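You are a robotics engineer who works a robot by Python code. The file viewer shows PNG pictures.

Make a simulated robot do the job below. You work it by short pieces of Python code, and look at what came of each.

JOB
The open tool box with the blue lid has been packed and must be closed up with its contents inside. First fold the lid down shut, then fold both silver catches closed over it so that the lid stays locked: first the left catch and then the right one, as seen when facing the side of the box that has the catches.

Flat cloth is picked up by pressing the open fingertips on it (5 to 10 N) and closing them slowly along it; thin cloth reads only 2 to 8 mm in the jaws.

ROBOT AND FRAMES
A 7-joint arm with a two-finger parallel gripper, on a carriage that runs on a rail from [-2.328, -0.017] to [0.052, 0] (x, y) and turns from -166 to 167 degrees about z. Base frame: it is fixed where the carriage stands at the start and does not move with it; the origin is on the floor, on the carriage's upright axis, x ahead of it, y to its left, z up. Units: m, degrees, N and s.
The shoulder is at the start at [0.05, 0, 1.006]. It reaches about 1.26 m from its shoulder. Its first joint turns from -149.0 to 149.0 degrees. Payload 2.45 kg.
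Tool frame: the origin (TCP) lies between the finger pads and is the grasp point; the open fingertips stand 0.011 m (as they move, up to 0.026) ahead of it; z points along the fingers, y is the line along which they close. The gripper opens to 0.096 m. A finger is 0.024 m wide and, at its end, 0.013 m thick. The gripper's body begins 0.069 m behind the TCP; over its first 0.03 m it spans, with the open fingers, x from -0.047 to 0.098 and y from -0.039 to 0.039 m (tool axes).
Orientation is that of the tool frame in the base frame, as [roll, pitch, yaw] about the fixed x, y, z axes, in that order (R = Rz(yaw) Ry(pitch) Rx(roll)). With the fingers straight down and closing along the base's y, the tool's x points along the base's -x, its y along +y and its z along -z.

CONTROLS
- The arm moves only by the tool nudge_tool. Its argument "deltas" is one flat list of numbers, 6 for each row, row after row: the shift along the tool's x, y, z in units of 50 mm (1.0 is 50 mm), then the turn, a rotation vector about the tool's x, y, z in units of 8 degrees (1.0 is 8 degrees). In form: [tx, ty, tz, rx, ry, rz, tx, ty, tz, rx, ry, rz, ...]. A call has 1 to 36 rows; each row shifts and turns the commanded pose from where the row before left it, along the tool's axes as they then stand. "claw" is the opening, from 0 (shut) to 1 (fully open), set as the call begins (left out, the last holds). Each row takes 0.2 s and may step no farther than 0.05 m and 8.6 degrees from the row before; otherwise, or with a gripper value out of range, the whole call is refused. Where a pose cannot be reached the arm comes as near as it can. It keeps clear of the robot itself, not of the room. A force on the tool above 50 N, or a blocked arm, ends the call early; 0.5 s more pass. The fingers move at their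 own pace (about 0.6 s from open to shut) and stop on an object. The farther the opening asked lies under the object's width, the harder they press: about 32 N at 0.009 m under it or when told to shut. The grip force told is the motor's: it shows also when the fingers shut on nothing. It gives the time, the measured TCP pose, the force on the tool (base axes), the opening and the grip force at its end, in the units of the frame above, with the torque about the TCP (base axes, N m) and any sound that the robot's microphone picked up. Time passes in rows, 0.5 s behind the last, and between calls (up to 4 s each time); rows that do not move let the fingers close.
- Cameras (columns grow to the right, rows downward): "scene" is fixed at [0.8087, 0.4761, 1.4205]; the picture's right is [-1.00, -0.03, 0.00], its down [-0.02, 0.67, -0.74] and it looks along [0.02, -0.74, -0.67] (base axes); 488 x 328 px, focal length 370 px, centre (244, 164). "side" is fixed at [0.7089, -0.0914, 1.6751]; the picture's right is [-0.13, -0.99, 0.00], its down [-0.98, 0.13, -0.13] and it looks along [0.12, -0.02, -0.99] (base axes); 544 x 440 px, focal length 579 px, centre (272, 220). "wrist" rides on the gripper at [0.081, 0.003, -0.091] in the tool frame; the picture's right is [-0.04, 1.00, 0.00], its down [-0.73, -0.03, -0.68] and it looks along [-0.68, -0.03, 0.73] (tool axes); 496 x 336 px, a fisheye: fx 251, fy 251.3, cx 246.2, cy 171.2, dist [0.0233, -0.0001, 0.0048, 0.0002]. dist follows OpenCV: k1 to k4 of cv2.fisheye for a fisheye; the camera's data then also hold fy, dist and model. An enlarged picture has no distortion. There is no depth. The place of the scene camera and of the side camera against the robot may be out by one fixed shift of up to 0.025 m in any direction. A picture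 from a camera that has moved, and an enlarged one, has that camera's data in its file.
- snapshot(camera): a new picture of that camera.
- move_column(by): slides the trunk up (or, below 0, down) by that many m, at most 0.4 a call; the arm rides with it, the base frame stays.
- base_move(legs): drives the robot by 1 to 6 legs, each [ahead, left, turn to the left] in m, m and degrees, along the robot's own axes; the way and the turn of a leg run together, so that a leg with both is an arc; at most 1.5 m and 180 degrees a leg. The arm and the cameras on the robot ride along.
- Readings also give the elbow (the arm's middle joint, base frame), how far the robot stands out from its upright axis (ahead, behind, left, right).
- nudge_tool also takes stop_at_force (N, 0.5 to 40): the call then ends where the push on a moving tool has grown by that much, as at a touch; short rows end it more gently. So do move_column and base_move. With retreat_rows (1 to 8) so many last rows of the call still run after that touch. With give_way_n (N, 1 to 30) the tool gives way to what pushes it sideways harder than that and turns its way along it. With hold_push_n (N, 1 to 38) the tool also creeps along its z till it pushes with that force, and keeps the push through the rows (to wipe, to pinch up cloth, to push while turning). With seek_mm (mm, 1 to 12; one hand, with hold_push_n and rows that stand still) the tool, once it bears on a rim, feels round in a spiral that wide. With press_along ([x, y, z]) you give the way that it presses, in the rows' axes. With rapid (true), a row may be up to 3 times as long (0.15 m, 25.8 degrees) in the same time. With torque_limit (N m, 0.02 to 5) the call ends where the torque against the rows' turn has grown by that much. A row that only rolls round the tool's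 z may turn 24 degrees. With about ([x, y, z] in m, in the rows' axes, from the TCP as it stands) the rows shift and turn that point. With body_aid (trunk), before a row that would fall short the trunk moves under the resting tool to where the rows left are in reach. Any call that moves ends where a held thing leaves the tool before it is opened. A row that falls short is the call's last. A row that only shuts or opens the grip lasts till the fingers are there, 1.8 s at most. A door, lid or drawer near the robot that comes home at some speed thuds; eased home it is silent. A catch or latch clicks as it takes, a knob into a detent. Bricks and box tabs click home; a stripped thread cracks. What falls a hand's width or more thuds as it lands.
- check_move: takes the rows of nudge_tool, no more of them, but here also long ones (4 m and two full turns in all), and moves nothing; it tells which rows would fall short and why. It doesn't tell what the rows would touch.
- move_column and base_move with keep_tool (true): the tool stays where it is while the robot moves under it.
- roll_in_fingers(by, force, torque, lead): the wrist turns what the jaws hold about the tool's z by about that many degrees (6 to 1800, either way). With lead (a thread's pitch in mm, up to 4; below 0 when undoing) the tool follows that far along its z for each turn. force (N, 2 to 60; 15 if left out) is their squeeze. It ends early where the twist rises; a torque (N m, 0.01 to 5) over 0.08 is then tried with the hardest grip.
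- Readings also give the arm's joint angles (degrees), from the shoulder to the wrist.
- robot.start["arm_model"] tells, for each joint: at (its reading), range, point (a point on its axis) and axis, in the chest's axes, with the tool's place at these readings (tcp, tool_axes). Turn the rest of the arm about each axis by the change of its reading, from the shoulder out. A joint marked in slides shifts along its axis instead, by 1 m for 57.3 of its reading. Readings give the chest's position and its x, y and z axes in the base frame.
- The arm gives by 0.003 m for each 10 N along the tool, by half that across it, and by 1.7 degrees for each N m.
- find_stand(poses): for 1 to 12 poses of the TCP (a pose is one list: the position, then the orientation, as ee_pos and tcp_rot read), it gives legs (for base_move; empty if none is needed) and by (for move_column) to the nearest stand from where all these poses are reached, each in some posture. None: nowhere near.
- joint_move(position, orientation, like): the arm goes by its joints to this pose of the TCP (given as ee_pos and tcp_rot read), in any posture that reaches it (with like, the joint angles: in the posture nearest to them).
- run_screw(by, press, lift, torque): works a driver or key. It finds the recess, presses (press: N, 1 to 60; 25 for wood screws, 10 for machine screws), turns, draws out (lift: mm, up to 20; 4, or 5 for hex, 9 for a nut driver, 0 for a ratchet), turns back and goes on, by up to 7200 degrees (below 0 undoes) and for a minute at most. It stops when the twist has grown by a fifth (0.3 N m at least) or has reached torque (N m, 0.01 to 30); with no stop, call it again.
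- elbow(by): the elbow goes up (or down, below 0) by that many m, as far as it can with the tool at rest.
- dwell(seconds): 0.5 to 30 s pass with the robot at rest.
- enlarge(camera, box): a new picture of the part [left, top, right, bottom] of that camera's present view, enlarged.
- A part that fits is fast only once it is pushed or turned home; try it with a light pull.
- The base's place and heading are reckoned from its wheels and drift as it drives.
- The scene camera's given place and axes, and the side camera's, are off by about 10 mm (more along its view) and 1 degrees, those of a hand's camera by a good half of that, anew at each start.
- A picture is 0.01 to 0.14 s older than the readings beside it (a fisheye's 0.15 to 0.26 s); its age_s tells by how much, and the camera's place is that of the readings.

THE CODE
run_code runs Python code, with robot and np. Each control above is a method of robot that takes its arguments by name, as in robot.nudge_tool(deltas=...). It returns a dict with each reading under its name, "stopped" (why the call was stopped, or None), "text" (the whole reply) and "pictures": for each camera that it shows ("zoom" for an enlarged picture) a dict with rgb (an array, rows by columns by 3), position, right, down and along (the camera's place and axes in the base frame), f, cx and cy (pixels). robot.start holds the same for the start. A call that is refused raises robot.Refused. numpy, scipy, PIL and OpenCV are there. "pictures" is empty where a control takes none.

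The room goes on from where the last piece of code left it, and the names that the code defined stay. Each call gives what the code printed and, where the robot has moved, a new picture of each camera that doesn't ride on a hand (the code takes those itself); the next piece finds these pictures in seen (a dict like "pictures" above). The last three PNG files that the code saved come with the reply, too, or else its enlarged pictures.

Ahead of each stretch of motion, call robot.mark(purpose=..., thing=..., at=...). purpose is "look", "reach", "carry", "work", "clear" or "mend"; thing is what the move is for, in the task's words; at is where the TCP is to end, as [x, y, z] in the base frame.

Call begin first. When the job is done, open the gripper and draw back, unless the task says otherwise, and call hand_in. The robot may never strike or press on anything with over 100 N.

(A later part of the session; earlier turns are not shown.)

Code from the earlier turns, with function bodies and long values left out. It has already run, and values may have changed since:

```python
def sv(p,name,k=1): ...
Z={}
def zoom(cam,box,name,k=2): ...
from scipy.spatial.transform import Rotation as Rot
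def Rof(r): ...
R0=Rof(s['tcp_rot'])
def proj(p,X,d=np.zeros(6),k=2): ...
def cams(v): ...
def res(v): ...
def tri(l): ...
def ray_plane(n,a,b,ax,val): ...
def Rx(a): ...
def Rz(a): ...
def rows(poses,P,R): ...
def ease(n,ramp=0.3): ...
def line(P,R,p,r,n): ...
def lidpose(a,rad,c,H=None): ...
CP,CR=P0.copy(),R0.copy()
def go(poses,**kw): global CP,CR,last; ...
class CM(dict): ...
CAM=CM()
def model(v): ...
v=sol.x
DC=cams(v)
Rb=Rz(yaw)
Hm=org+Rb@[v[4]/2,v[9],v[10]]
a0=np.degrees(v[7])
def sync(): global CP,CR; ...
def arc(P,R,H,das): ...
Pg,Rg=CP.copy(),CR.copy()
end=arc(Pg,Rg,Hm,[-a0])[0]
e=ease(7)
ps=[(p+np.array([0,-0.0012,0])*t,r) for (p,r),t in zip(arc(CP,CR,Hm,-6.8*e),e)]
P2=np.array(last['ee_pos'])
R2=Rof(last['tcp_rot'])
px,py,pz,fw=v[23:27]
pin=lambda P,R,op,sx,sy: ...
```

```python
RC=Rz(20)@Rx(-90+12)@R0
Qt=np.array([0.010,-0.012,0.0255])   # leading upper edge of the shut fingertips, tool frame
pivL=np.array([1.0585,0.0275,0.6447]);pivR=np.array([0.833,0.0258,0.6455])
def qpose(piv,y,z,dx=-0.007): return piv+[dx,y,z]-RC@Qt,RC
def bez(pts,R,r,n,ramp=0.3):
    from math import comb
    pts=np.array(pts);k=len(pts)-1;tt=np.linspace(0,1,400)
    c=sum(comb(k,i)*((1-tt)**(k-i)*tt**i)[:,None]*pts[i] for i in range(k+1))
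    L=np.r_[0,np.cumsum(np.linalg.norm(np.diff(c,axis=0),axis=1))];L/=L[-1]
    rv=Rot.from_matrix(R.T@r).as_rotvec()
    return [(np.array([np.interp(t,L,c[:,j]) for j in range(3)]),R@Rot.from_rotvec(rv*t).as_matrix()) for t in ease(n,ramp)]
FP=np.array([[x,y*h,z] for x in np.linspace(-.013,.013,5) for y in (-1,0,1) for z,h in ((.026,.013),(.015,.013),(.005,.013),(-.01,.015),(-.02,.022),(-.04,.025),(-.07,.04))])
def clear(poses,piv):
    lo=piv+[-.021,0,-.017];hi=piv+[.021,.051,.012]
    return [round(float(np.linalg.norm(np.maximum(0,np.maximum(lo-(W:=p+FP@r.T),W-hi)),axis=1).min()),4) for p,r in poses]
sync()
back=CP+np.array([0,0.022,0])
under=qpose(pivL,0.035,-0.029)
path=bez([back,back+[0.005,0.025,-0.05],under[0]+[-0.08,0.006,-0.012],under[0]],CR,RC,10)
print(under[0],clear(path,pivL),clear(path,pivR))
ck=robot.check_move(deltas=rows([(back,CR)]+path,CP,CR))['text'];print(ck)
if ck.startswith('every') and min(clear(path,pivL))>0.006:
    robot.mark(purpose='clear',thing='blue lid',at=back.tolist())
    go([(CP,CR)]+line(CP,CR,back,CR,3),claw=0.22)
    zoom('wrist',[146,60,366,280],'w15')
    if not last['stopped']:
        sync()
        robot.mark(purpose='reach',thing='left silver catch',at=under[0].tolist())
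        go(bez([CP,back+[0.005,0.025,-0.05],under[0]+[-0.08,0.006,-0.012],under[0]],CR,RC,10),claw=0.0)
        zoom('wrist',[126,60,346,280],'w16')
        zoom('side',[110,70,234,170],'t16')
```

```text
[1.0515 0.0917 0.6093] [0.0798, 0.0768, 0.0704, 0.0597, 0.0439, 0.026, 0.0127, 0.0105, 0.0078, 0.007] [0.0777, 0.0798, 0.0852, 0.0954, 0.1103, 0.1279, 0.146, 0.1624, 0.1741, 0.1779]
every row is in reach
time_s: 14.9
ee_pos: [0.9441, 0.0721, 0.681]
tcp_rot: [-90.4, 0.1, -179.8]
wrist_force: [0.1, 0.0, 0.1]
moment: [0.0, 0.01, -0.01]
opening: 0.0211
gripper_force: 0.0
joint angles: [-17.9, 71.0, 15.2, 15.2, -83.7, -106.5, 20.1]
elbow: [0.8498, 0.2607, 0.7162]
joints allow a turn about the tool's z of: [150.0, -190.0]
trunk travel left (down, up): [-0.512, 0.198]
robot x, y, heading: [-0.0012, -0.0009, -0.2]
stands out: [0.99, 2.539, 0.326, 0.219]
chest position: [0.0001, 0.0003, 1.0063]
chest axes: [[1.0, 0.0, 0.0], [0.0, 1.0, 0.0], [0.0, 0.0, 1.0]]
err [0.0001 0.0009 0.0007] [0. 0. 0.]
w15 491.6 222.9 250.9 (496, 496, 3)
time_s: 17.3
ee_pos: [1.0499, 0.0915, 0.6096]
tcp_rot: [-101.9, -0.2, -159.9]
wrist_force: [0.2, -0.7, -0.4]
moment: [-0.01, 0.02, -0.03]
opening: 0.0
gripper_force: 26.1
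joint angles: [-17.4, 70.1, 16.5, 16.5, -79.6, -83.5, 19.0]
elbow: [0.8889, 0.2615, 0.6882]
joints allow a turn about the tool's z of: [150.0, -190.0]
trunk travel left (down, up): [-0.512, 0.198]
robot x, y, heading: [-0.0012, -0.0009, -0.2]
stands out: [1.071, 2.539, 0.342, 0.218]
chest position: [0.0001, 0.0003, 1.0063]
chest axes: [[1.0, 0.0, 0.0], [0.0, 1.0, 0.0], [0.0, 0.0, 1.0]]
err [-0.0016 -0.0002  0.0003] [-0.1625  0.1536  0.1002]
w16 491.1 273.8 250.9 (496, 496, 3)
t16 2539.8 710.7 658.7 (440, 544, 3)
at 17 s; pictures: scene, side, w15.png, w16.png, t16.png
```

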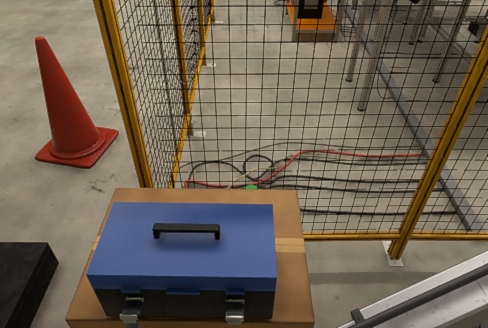

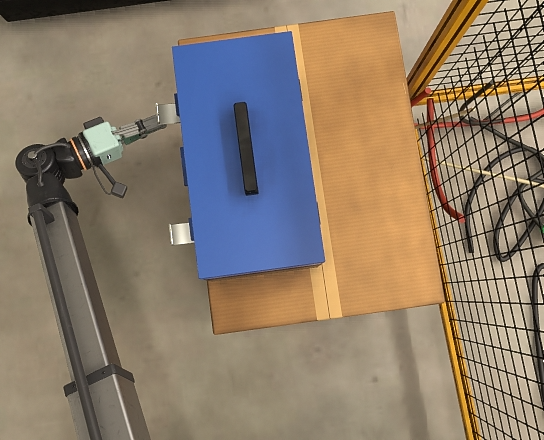

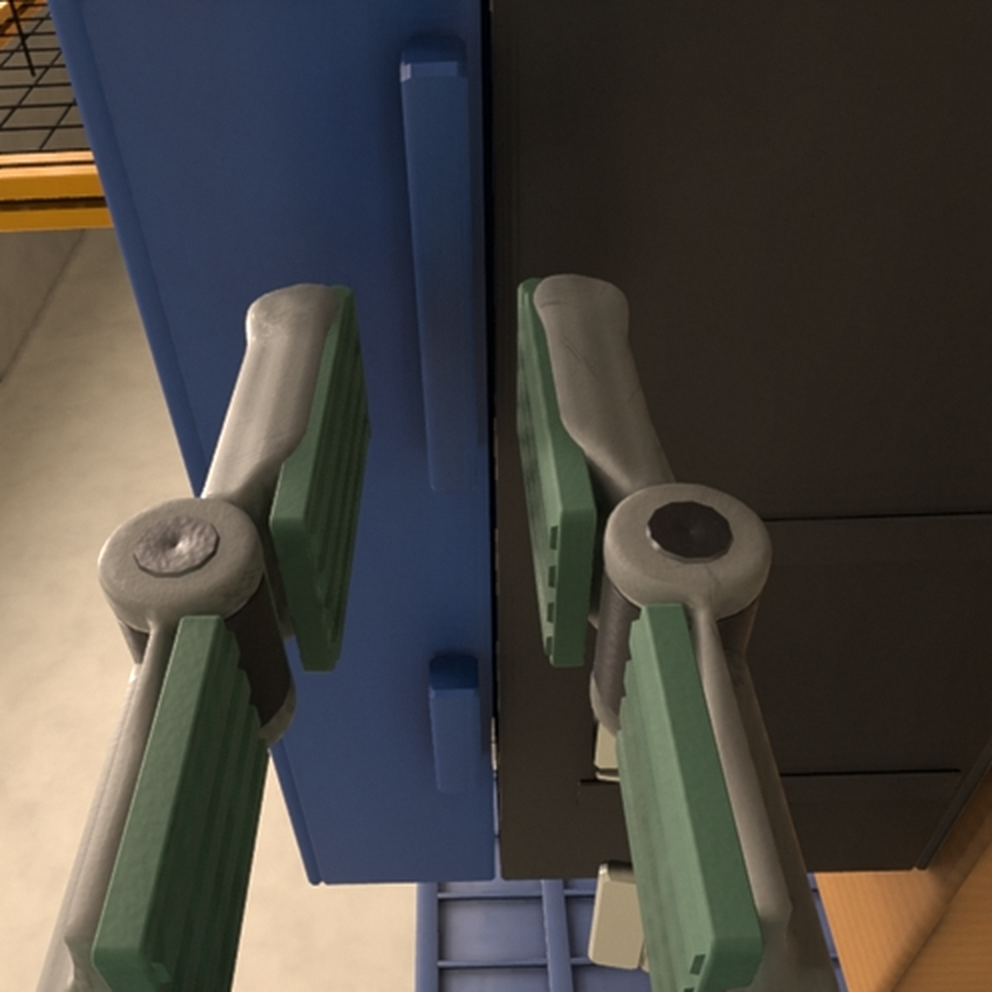

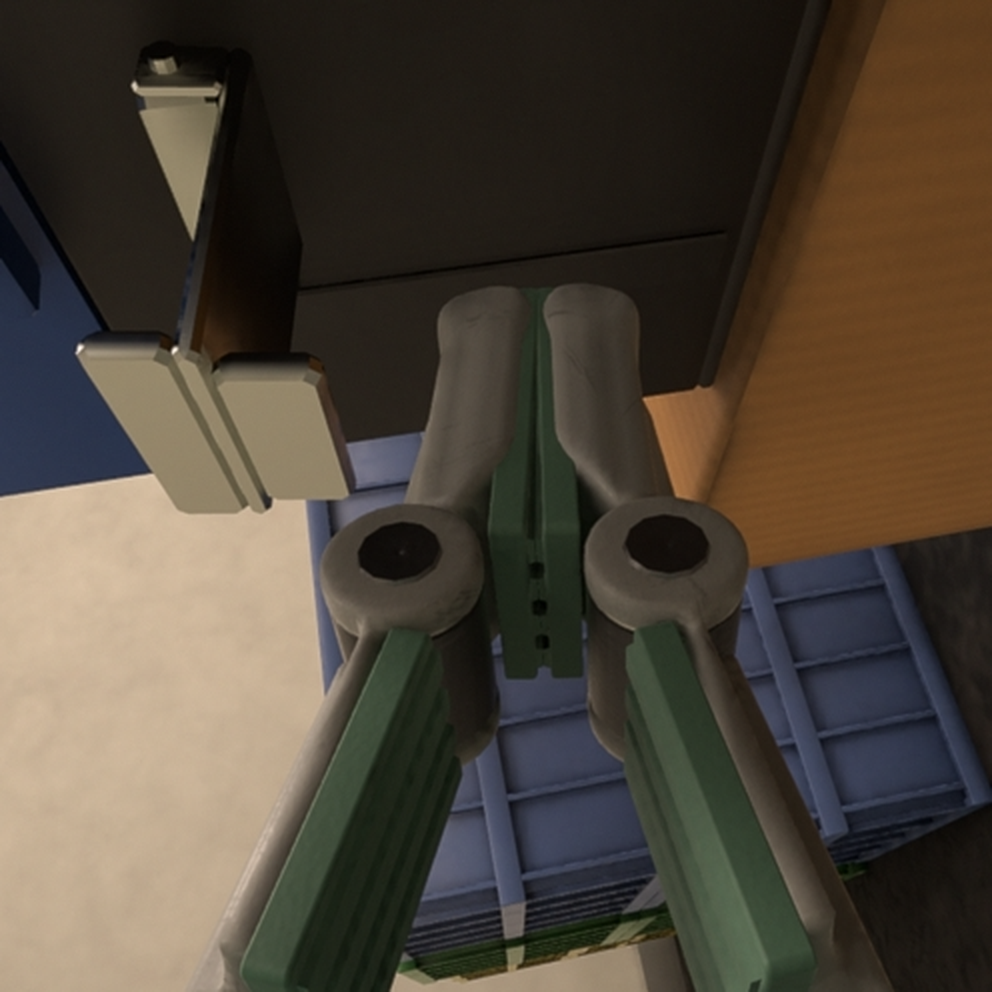

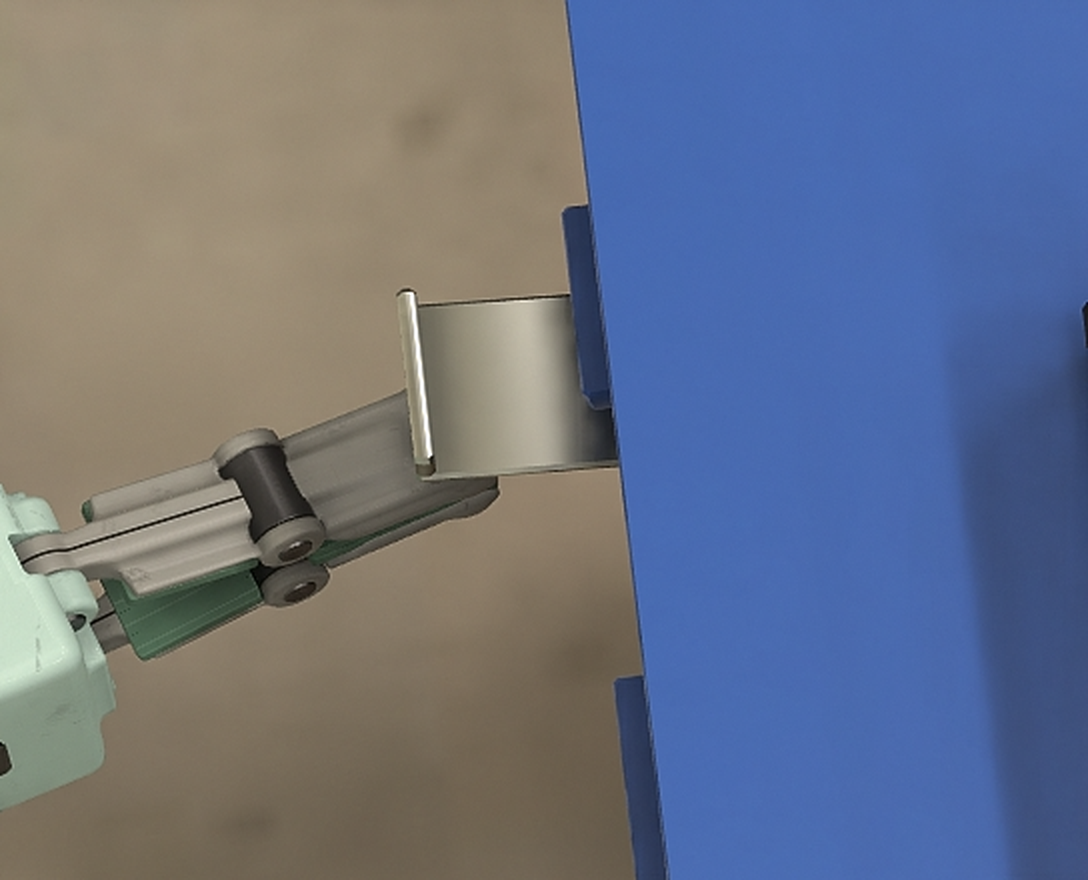

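```python
P3=np.array(last['ee_pos']);R3=Rof(last['tcp_rot'])
for nm,a,b,x in (('pin',160,53,1.0373),('tab end',318,368,1.0435),('tab far',350,494,1.0735),('plate tip',187,358,1.040),('plate root',243,54,1.040),('hook',82,345,1.040),('K2',712,387,1.1457)):
    X=ray_plane('w16',a,b,0,x);print(nm,X,X-pivL)
print('Q',P3+R3@Qt-pivL,proj(Z['w16'],P3+R3@Qt,DC['wrist']))
print(proj(Z['t16'],pin(P3,R3,0,1,-1),DC['side']),(296,546))
```

```text
pin [1.0373 0.0268 0.6462] [-0.0212 -0.0007  0.0015]
tab end [1.0435 0.0743 0.6322] [-0.015   0.0468 -0.0125]
tab far [1.0735 0.0745 0.6329] [ 0.015   0.047  -0.0118]
plate tip [1.04   0.073  0.6456] [-0.0185  0.0455  0.0009]
plate root [1.04   0.0251 0.6364] [-0.0185 -0.0024 -0.0083]
hook [1.04   0.0692 0.6567] [-0.0185  0.0417  0.012 ]
K2 [1.1457 0.0222 0.5509] [ 0.0872 -0.0053 -0.0938]
Q [-0.0085  0.0348 -0.0286] [445.107  301.0456]
[318.3201 544.6787] (296, 546)
at 17 s; pictures: none, as the robot has not moved
```

```python
pivL=np.array([1.0585,0.0266,0.646]);pivR=np.array([0.833,0.025,0.6465])
def fold(piv,yend=0.0055):
    q=[(0.036,-0.025),(0.0365,-0.020),(0.037,-0.015),(0.037,-0.010),(0.037,-0.005)]
    q+=[(0.037*np.cos(a),0.037*np.sin(a)) for a in np.radians(np.arange(0,68,7.5))]
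    q+=[(y,0.035) for y in np.linspace(0.011,yend,3)]
    return [qpose(piv,y,z) for y,z in q]
ps=fold(pivL)
sync()
robot.mark(purpose='work',thing='left silver catch',at=ps[-1][0].tolist())
go(ps,stop_at_force=14)
print('Q',np.array(last['ee_pos'])+Rof(last['tcp_rot'])@Qt-pivL)
zoom('wrist',[166,60,316,210],'w17')
zoom('side',[140,75,214,135],'t17')
zoom('scene',[100,275,175,325],'s17')
```

```text
time_s: 21.2
ee_pos: [1.0527, 0.0649, 0.674]
tcp_rot: [-101.8, 0.4, -159.7]
wrist_force: [1.4, 5.8, -0.6]
moment: [0.03, -0.01, 0.02]
opening: 0.0
gripper_force: 25.2
joint angles: [-15.8, 73.4, 15.7, 15.7, -79.9, -82.3, 15.9]
elbow: [0.8854, 0.2377, 0.7453]
joints allow a turn about the tool's z of: [150.0, -180.0]
trunk travel left (down, up): [-0.512, 0.198]
robot x, y, heading: [-0.0012, -0.0009, -0.2]
stands out: [1.073, 2.539, 0.315, 0.219]
chest position: [0.0002, 0.0006, 1.0063]
chest axes: [[1.0, 0.0006, -0.0001], [-0.0006, 1.0, -0.0003], [0.0001, 0.0003, 1.0]]
heard: click
err [ 0.0012  0.0036 -0.0006] [-0.05   -0.4444  0.2993]
Q [-0.0057  0.0091  0.0345]
w17 755.5 266.2 371.4 (496, 496, 3)
t17 4245.5 968.7 1063.3 (440, 544, 3)
s17 2405.5 937.0 -720.9 (328, 488, 3)
at 21 s; pictures: scene, side, w17.png, t17.png, s17.png
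```

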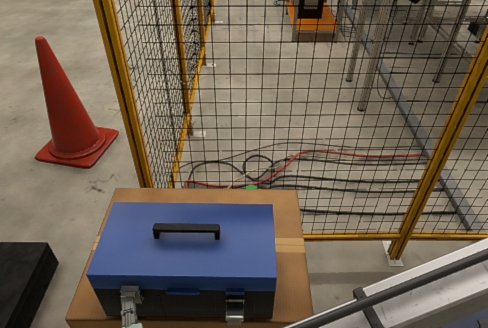

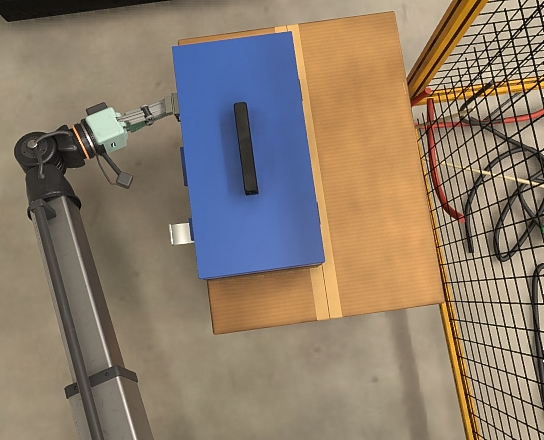

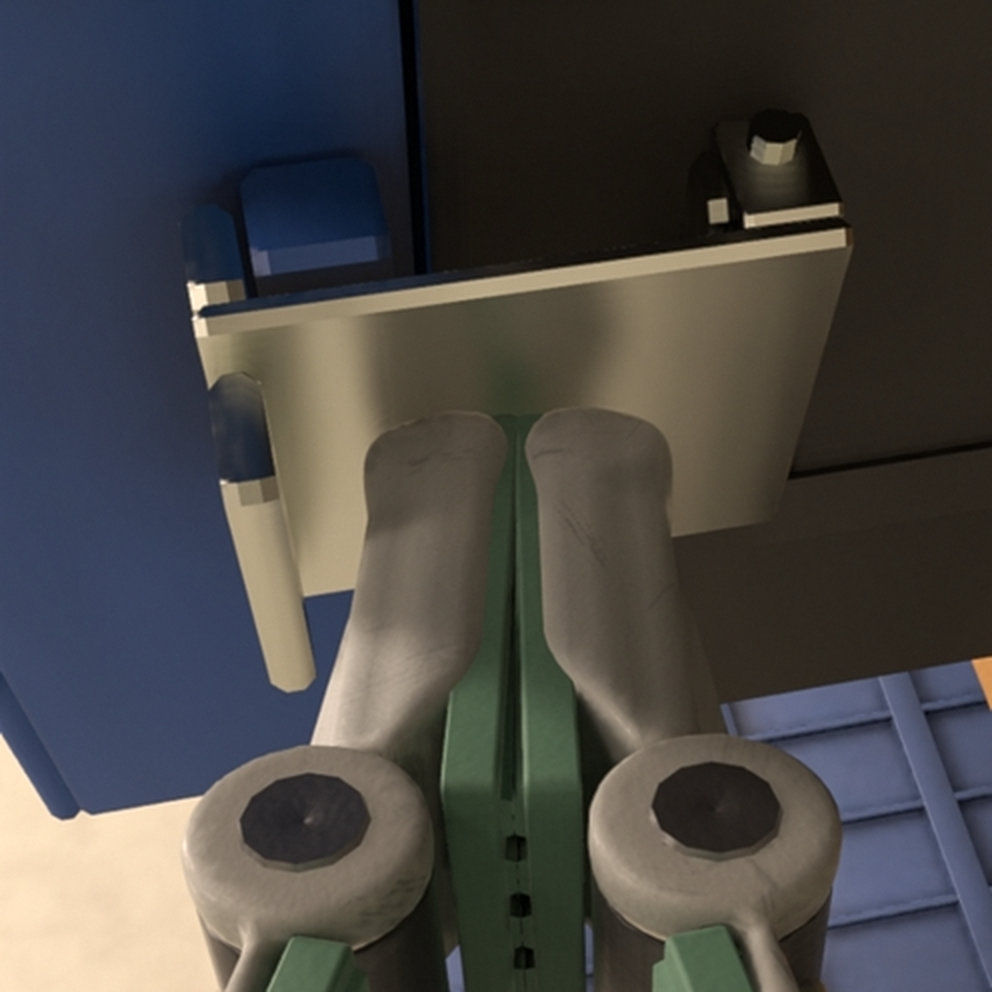

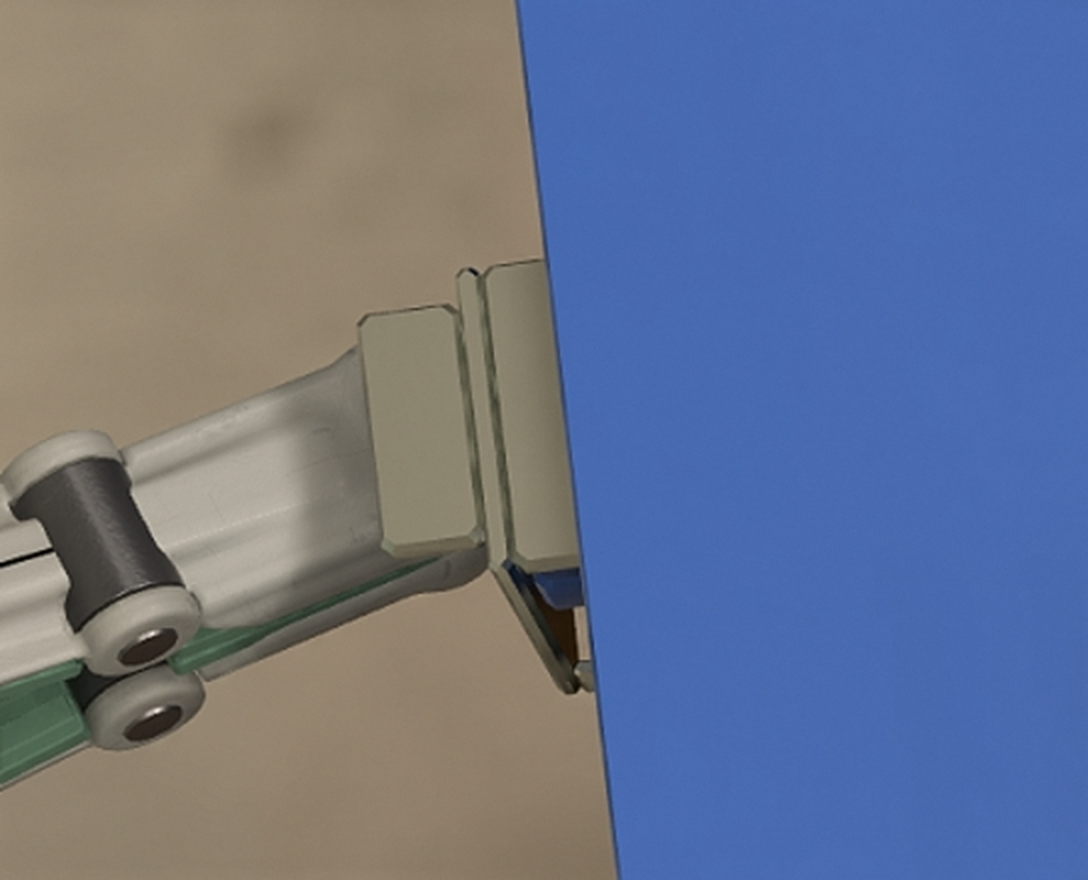

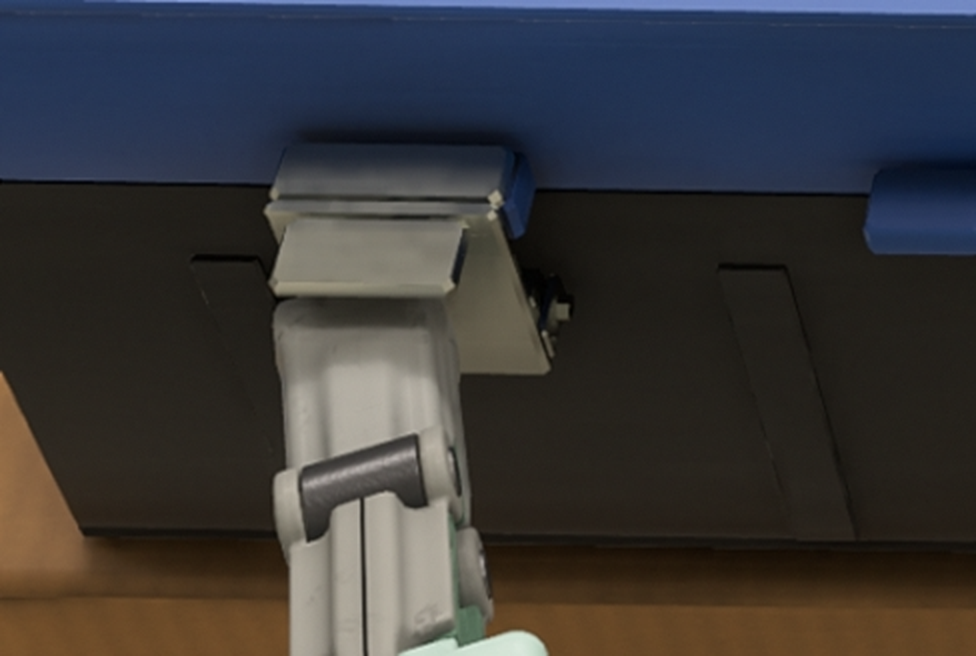

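```python
a_,b_=ray_plane('w17',850,240,0,1.04),ray_plane('w17',198,328,0,1.04);print(a_,b_,'tilt',np.degrees(np.arctan2(b_[1]-a_[1],b_[2]-a_[2])))
FP=np.vstack([FP,[[x,y,-0.069] for x in (0.04,0.07,0.1) for y in (-.03,0,.03)]])
under=qpose(pivR,0.0357,-0.030)
path=bez([CP,CP+[-0.012,0.06,-0.025],under[0]+[0.11,0.01,-0.014],under[0]],CR,RC,12)
print(clear(path,pivR));ck=robot.check_move(deltas=rows(path,CP,CR))['text'];print(ck)
if ck.startswith('every') and min(clear(path,pivR))>0.006 and abs(np.degrees(np.arctan2(b_[1]-a_[1],b_[2]-a_[2])))<3:
    robot.mark(purpose='reach',thing='right silver catch',at=under[0].tolist())
    go(path)
    zoom('wrist',[126,60,346,280],'w18')
    zoom('side',[110,180,234,280],'t18')
    zoom('scene',[100,275,175,325],'s18')
```

```text
[1.04   0.0347 0.641 ] [1.04   0.0344 0.6919] tilt -0.37238108376564677
[0.0811, 0.0801, 0.0726, 0.062, 0.0521, 0.0493, 0.0473, 0.0381, 0.015, 0.0107, 0.0089, 0.0081]
every row is in reach
time_s: 24.1
ee_pos: [0.8273, 0.0902, 0.6081]
tcp_rot: [-101.8, 0.4, -159.9]
wrist_force: [0.1, 0.1, -0.1]
moment: [0.01, -0.03, -0.01]
opening: 0.0
gripper_force: 25.6
joint angles: [-22.3, 65.0, 10.9, 10.9, -78.4, -86.9, 25.3]
elbow: [0.6707, 0.2521, 0.6915]
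joints allow a turn about the tool's z of: [140.0, -190.0]
trunk travel left (down, up): [-0.512, 0.198]
robot x, y, heading: [-0.0012, -0.0009, -0.2]
stands out: [0.848, 2.539, 0.339, 0.218]
chest position: [0.0001, 0.0003, 1.0063]
chest axes: [[1.0, 0.0, 0.0], [0.0, 1.0, 0.0], [0.0, 0.0, 1.0]]
err [ 0.0013  0.0003 -0.002 ] [-0.0507 -0.4443  0.0993]
w18 491.1 273.8 250.9 (496, 496, 3)
t18 2539.8 710.7 176.1 (440, 544, 3)
s18 2405.5 937.0 -720.9 (328, 488, 3)
at 24 s; pictures: scene, side, w18.png, t18.png, s18.png
```

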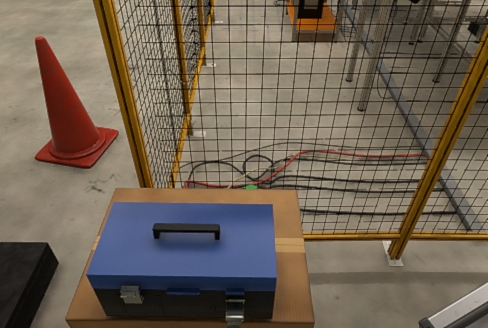

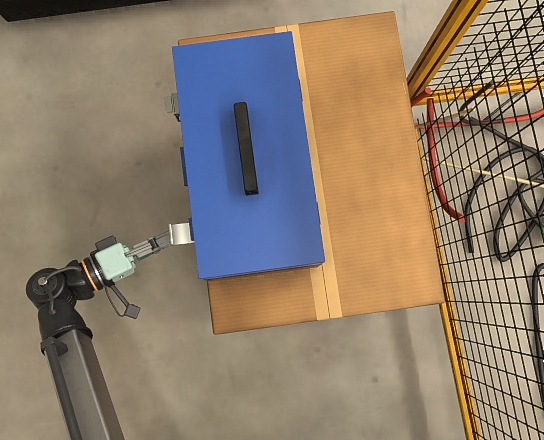

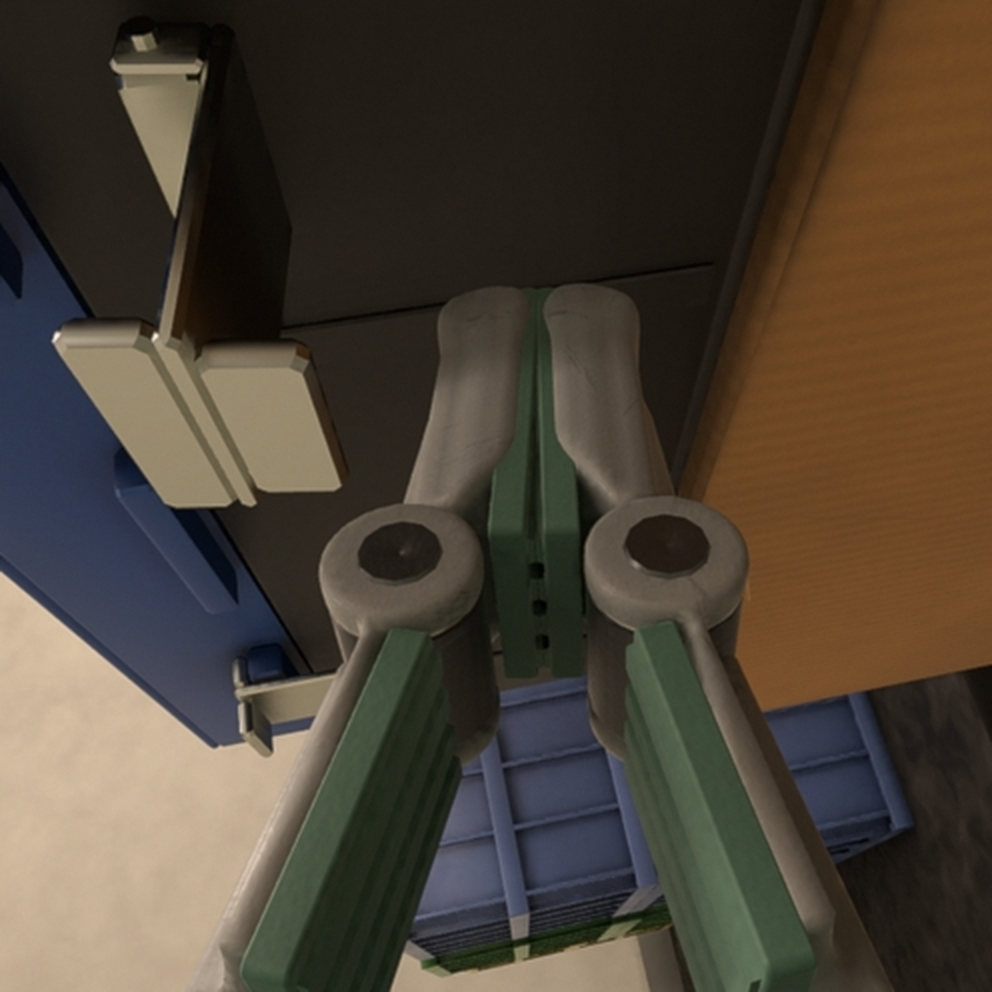

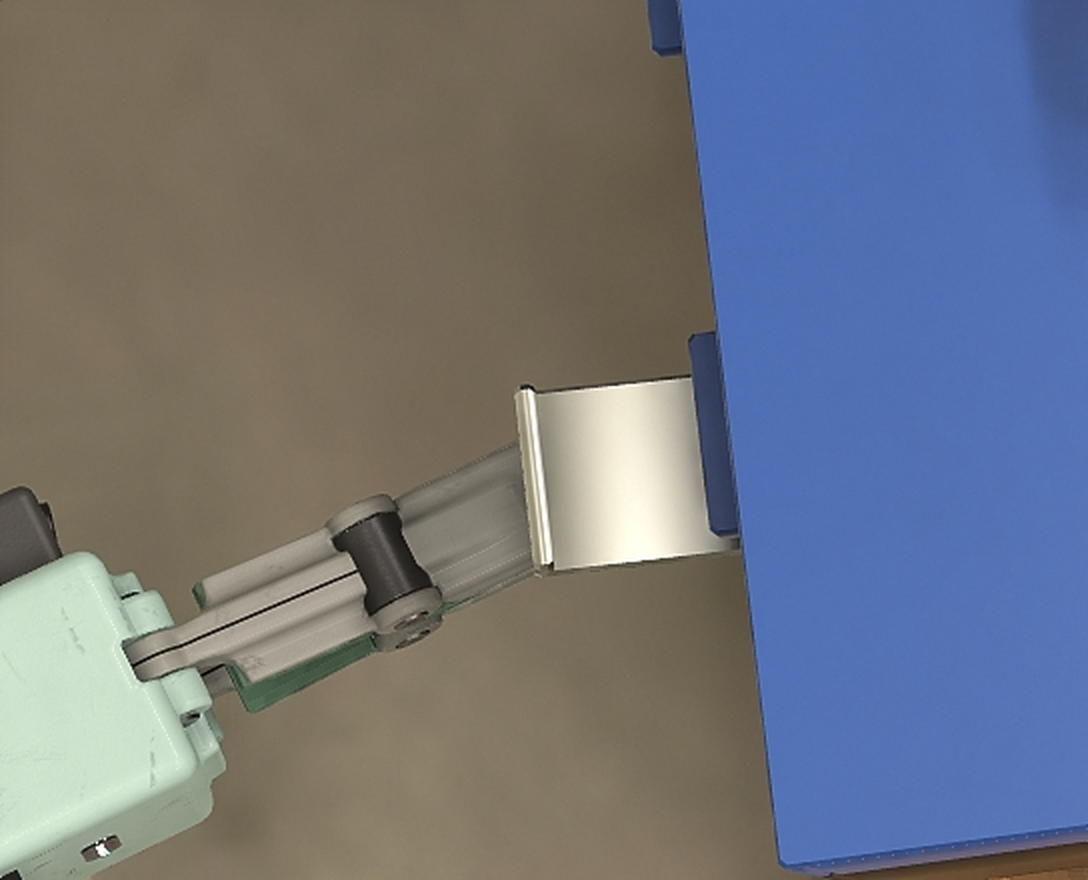

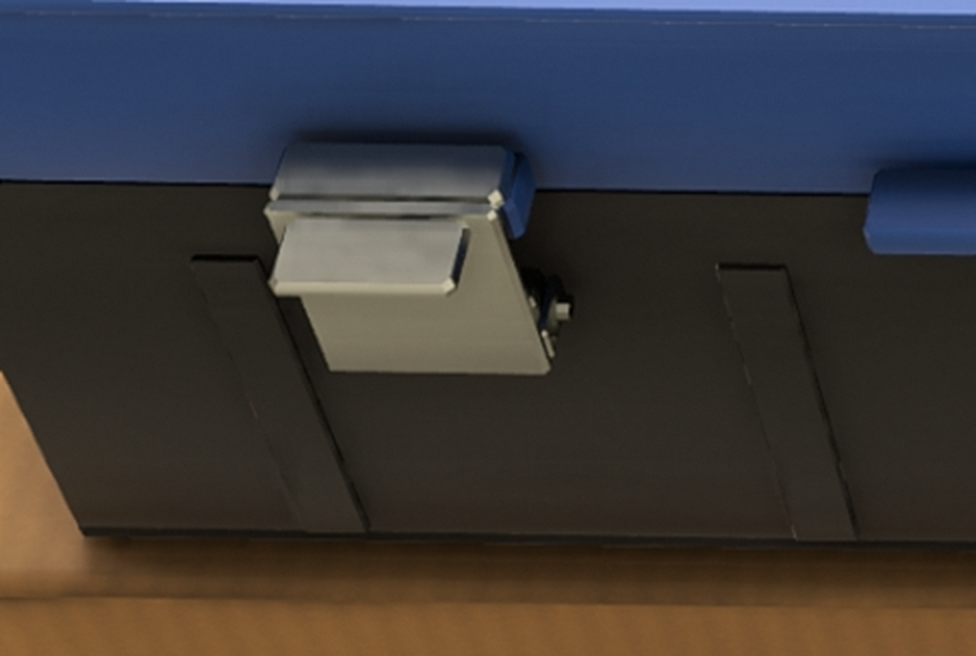

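```python
X=ray_plane('w18',141,28,0,0.8118);print(X,X-pivR)
assert np.linalg.norm((X-pivR)[1:])<0.003
ps=fold(pivR)
robot.mark(purpose='work',thing='right silver catch',at=ps[-1][0].tolist())
go(ps,stop_at_force=14)
print('Q',np.array(last['ee_pos'])+Rof(last['tcp_rot'])@Qt-pivR)
zoom('wrist',[166,60,316,210],'w19')
zoom('side',[155,200,229,260],'t19')
zoom('scene',[198,277,273,327],'s19')
```

```text
[0.8118 0.0263 0.6444] [-0.0212  0.0013 -0.0021]
time_s: 28.1
ee_pos: [0.8267, 0.063, 0.6741]
tcp_rot: [-101.7, 0.4, -159.8]
wrist_force: [-0.8, 6.1, 0.9]
moment: [-0.04, 0.02, -0.01]
opening: 0.0
gripper_force: 26.5
joint angles: [-20.4, 69.0, 9.9, 9.9, -79.0, -86.0, 21.1]
elbow: [0.6684, 0.2313, 0.751]
joints allow a turn about the tool's z of: [150.0, -190.0]
trunk travel left (down, up): [-0.512, 0.198]
robot x, y, heading: [-0.0012, -0.0009, -0.2]
stands out: [0.848, 2.539, 0.313, 0.218]
chest position: [-0.0, 0.0006, 1.0063]
chest axes: [[1.0, 0.0005, 0.0001], [-0.0005, 1.0, -0.0003], [-0.0001, 0.0003, 1.0]]
heard: click
err [ 0.0007  0.0033 -0.001 ] [-0.1443 -0.4787  0.199 ]
Q [-0.0063  0.0088  0.0341]
w19 755.5 266.2 371.4 (496, 496, 3)
t19 4245.5 858.7 146.7 (440, 544, 3)
s19 2405.5 299.3 -733.9 (328, 488, 3)
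at 28 s; pictures: scene, side, w19.png, t19.png, s19.png
```

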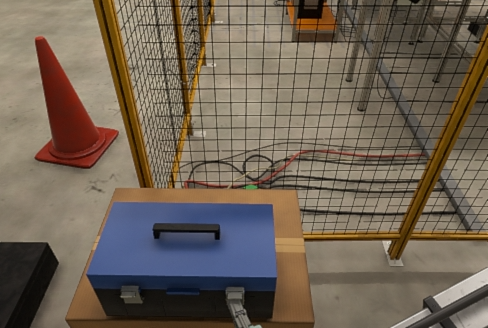

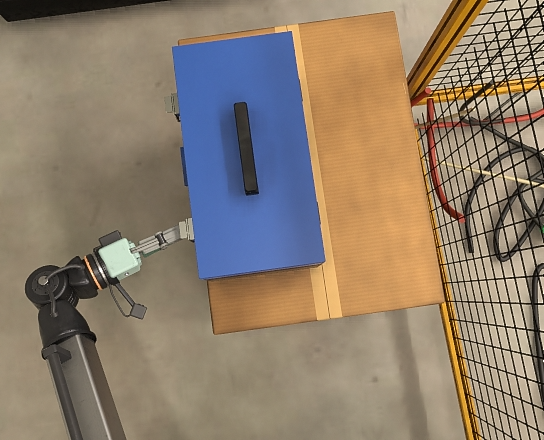

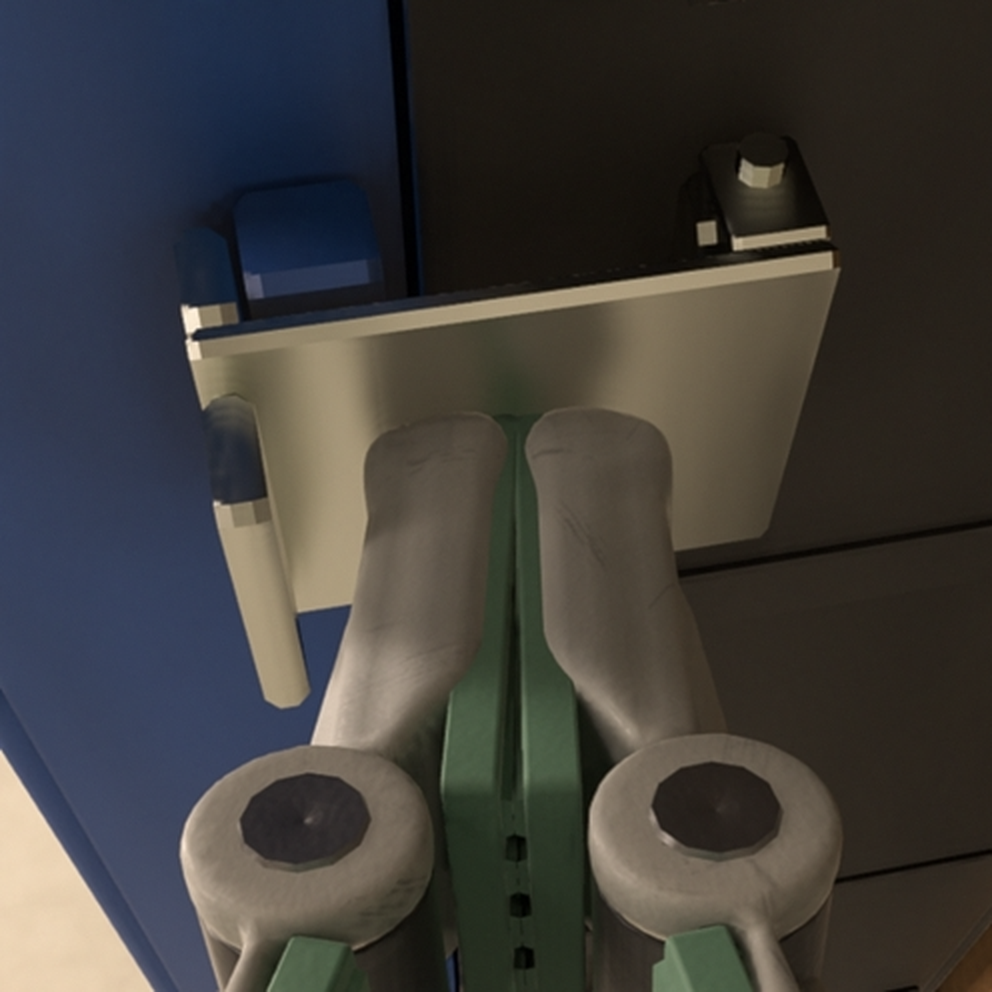

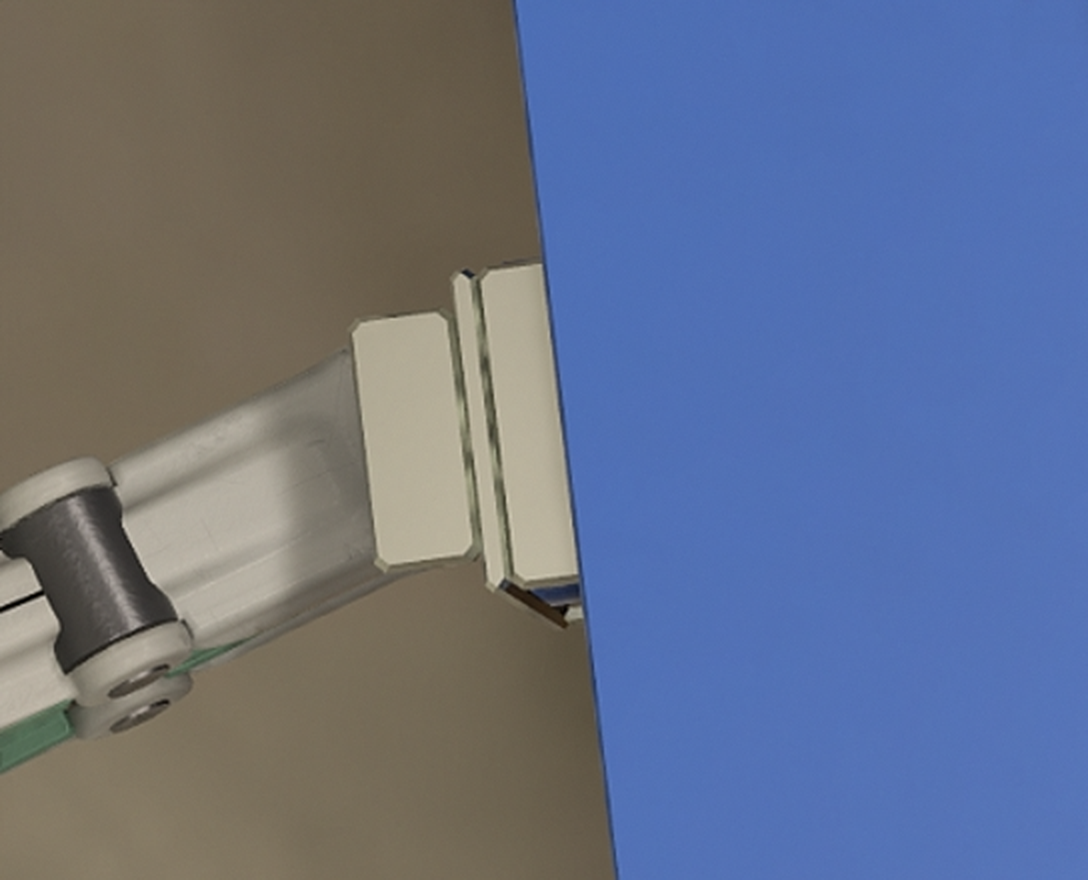

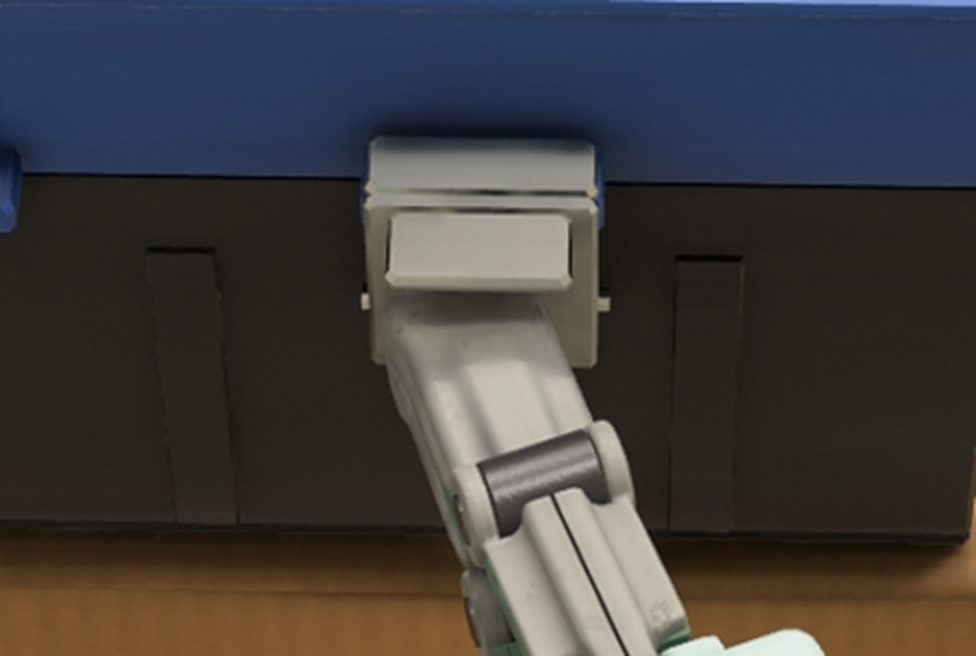

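```python
d=np.array([-0.342,0.94,0])
p1=CP+0.04*d;p2=CP+0.15*d+[0,0,0.04]
robot.mark(purpose='clear',thing='right silver catch',at=p2.tolist())
go(line(CP,CR,p1,CR,3))
go(line(CP,CR,p2,CR,5),claw=1.0)
zoom('wrist',[120,20,380,280],'w20')
zoom('side',[130,20,450,290],'t20')
zoom('scene',[80,190,290,328],'s20')
```

```text
time_s: 29.1
ee_pos: [0.8126, 0.0993, 0.6726]
tcp_rot: [-101.7, 0.4, -159.9]
wrist_force: [0.7, 0.1, -0.3]
moment: [-0.02, -0.01, 0.01]
opening: 0.0
gripper_force: 25.9
joint angles: [-23.3, 68.9, 9.9, 9.9, -77.9, -88.6, 21.7]
elbow: [0.6522, 0.2608, 0.7549]
joints allow a turn about the tool's z of: [150.0, -190.0]
trunk travel left (down, up): [-0.512, 0.198]
robot x, y, heading: [-0.0012, -0.0009, -0.2]
stands out: [0.834, 2.539, 0.347, 0.219]
chest position: [0.0001, 0.0003, 1.0063]
chest axes: [[1.0, -0.0001, 0.0], [0.0001, 1.0, 0.0], [0.0, 0.0, 1.0]]
err [ 0.0003  0.002  -0.0025] [-0.1447 -0.4786  0.099 ]
time_s: 30.4
ee_pos: [0.7765, 0.203, 0.7143]
tcp_rot: [-101.8, 0.4, -160.2]
wrist_force: [0.9, 0.1, 0.9]
moment: [0.0, -0.02, 0.0]
opening: 0.0959
gripper_force: 0.0
joint angles: [-31.6, 72.1, 9.9, 9.9, -75.0, -97.3, 20.6]
elbow: [0.6216, 0.3528, 0.7881]
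joints allow a turn about the tool's z of: [150.0, -190.0]
trunk travel left (down, up): [-0.512, 0.198]
robot x, y, heading: [-0.0012, -0.0009, -0.2]
stands out: [0.794, 2.539, 0.453, 0.219]
chest position: [0.0001, 0.0003, 1.0063]
chest axes: [[1.0, 0.0, 0.0], [0.0, 1.0, 0.0], [0.0, 0.0, 1.0]]
err [ 0.0018  0.0023 -0.0008] [-0.0519 -0.4442 -0.2007]
w20 382.6 239.0 295.4 (496, 496, 3)
t20 943.4 242.7 325.9 (440, 544, 3)
s20 859.1 381.1 -53.1 (328, 488, 3)
at 30 s; pictures: scene, side, w20.png, t20.png, s20.png
```

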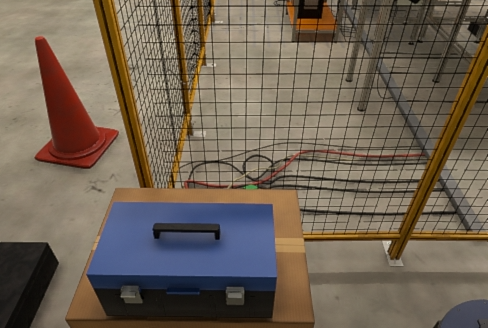

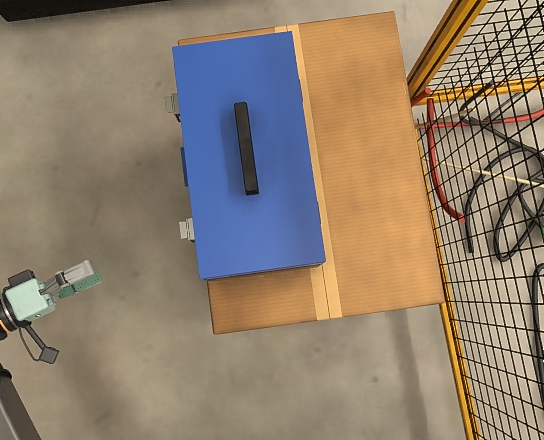

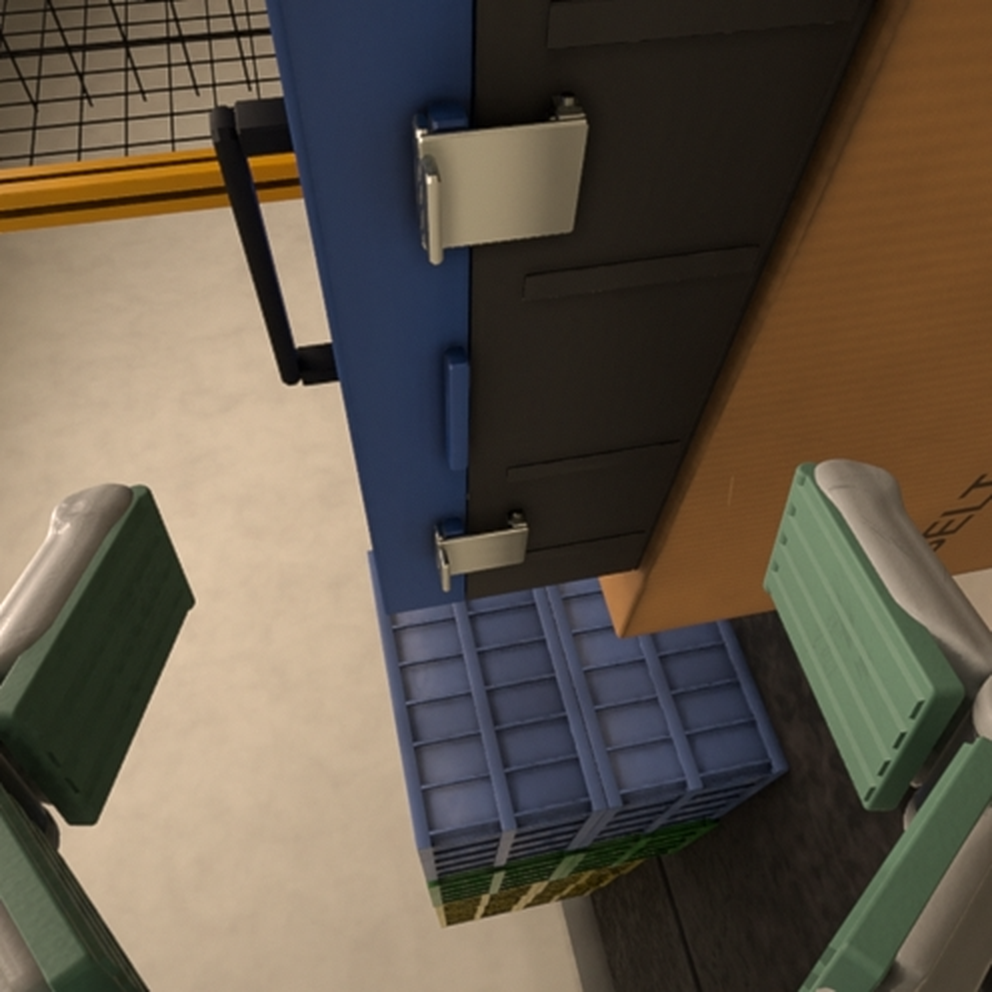

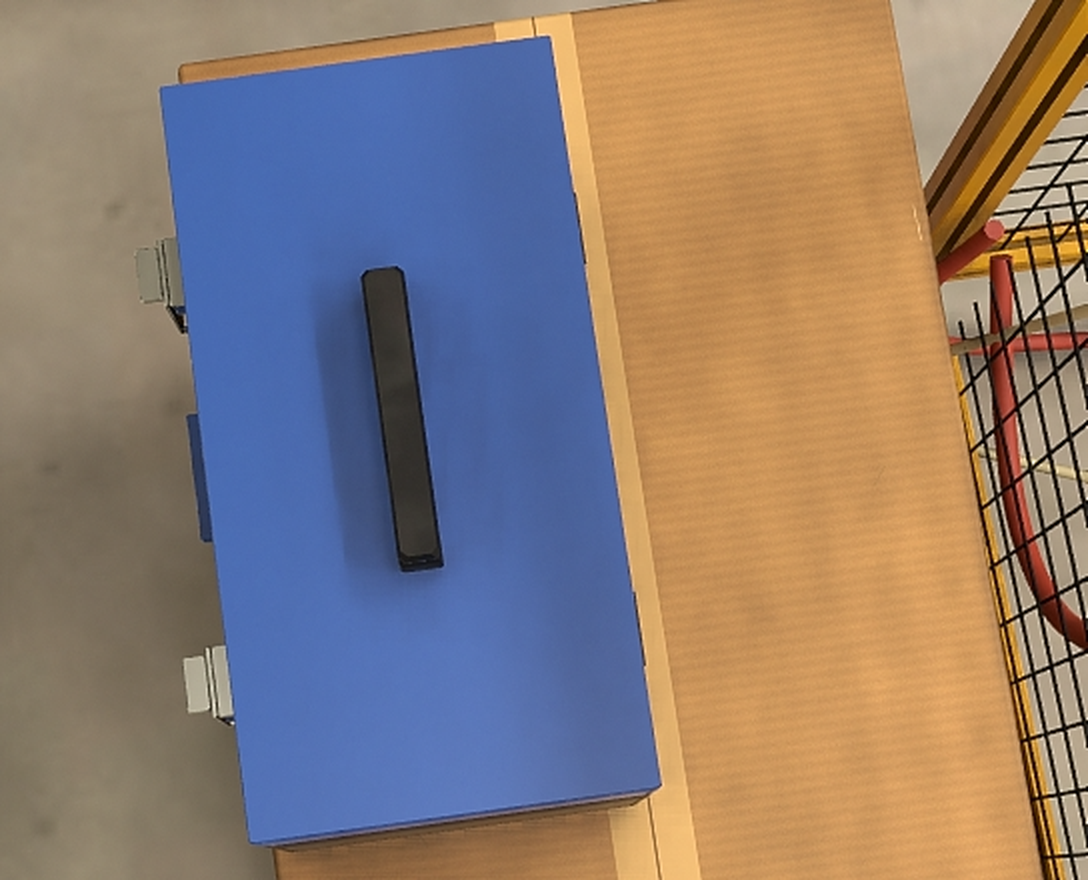

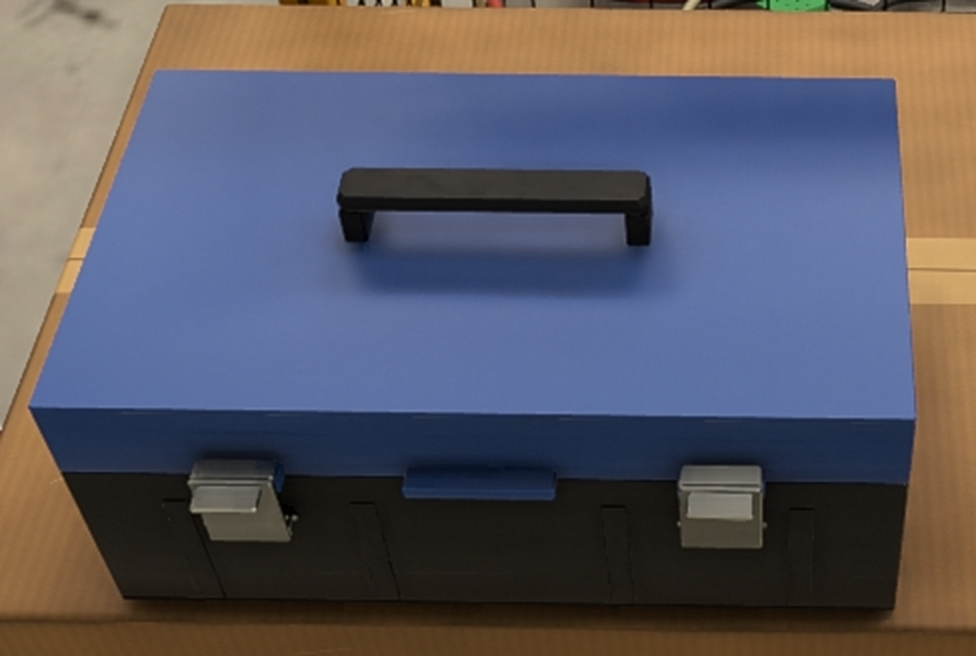

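Request:
hand_in()

```text
Handed in.
```

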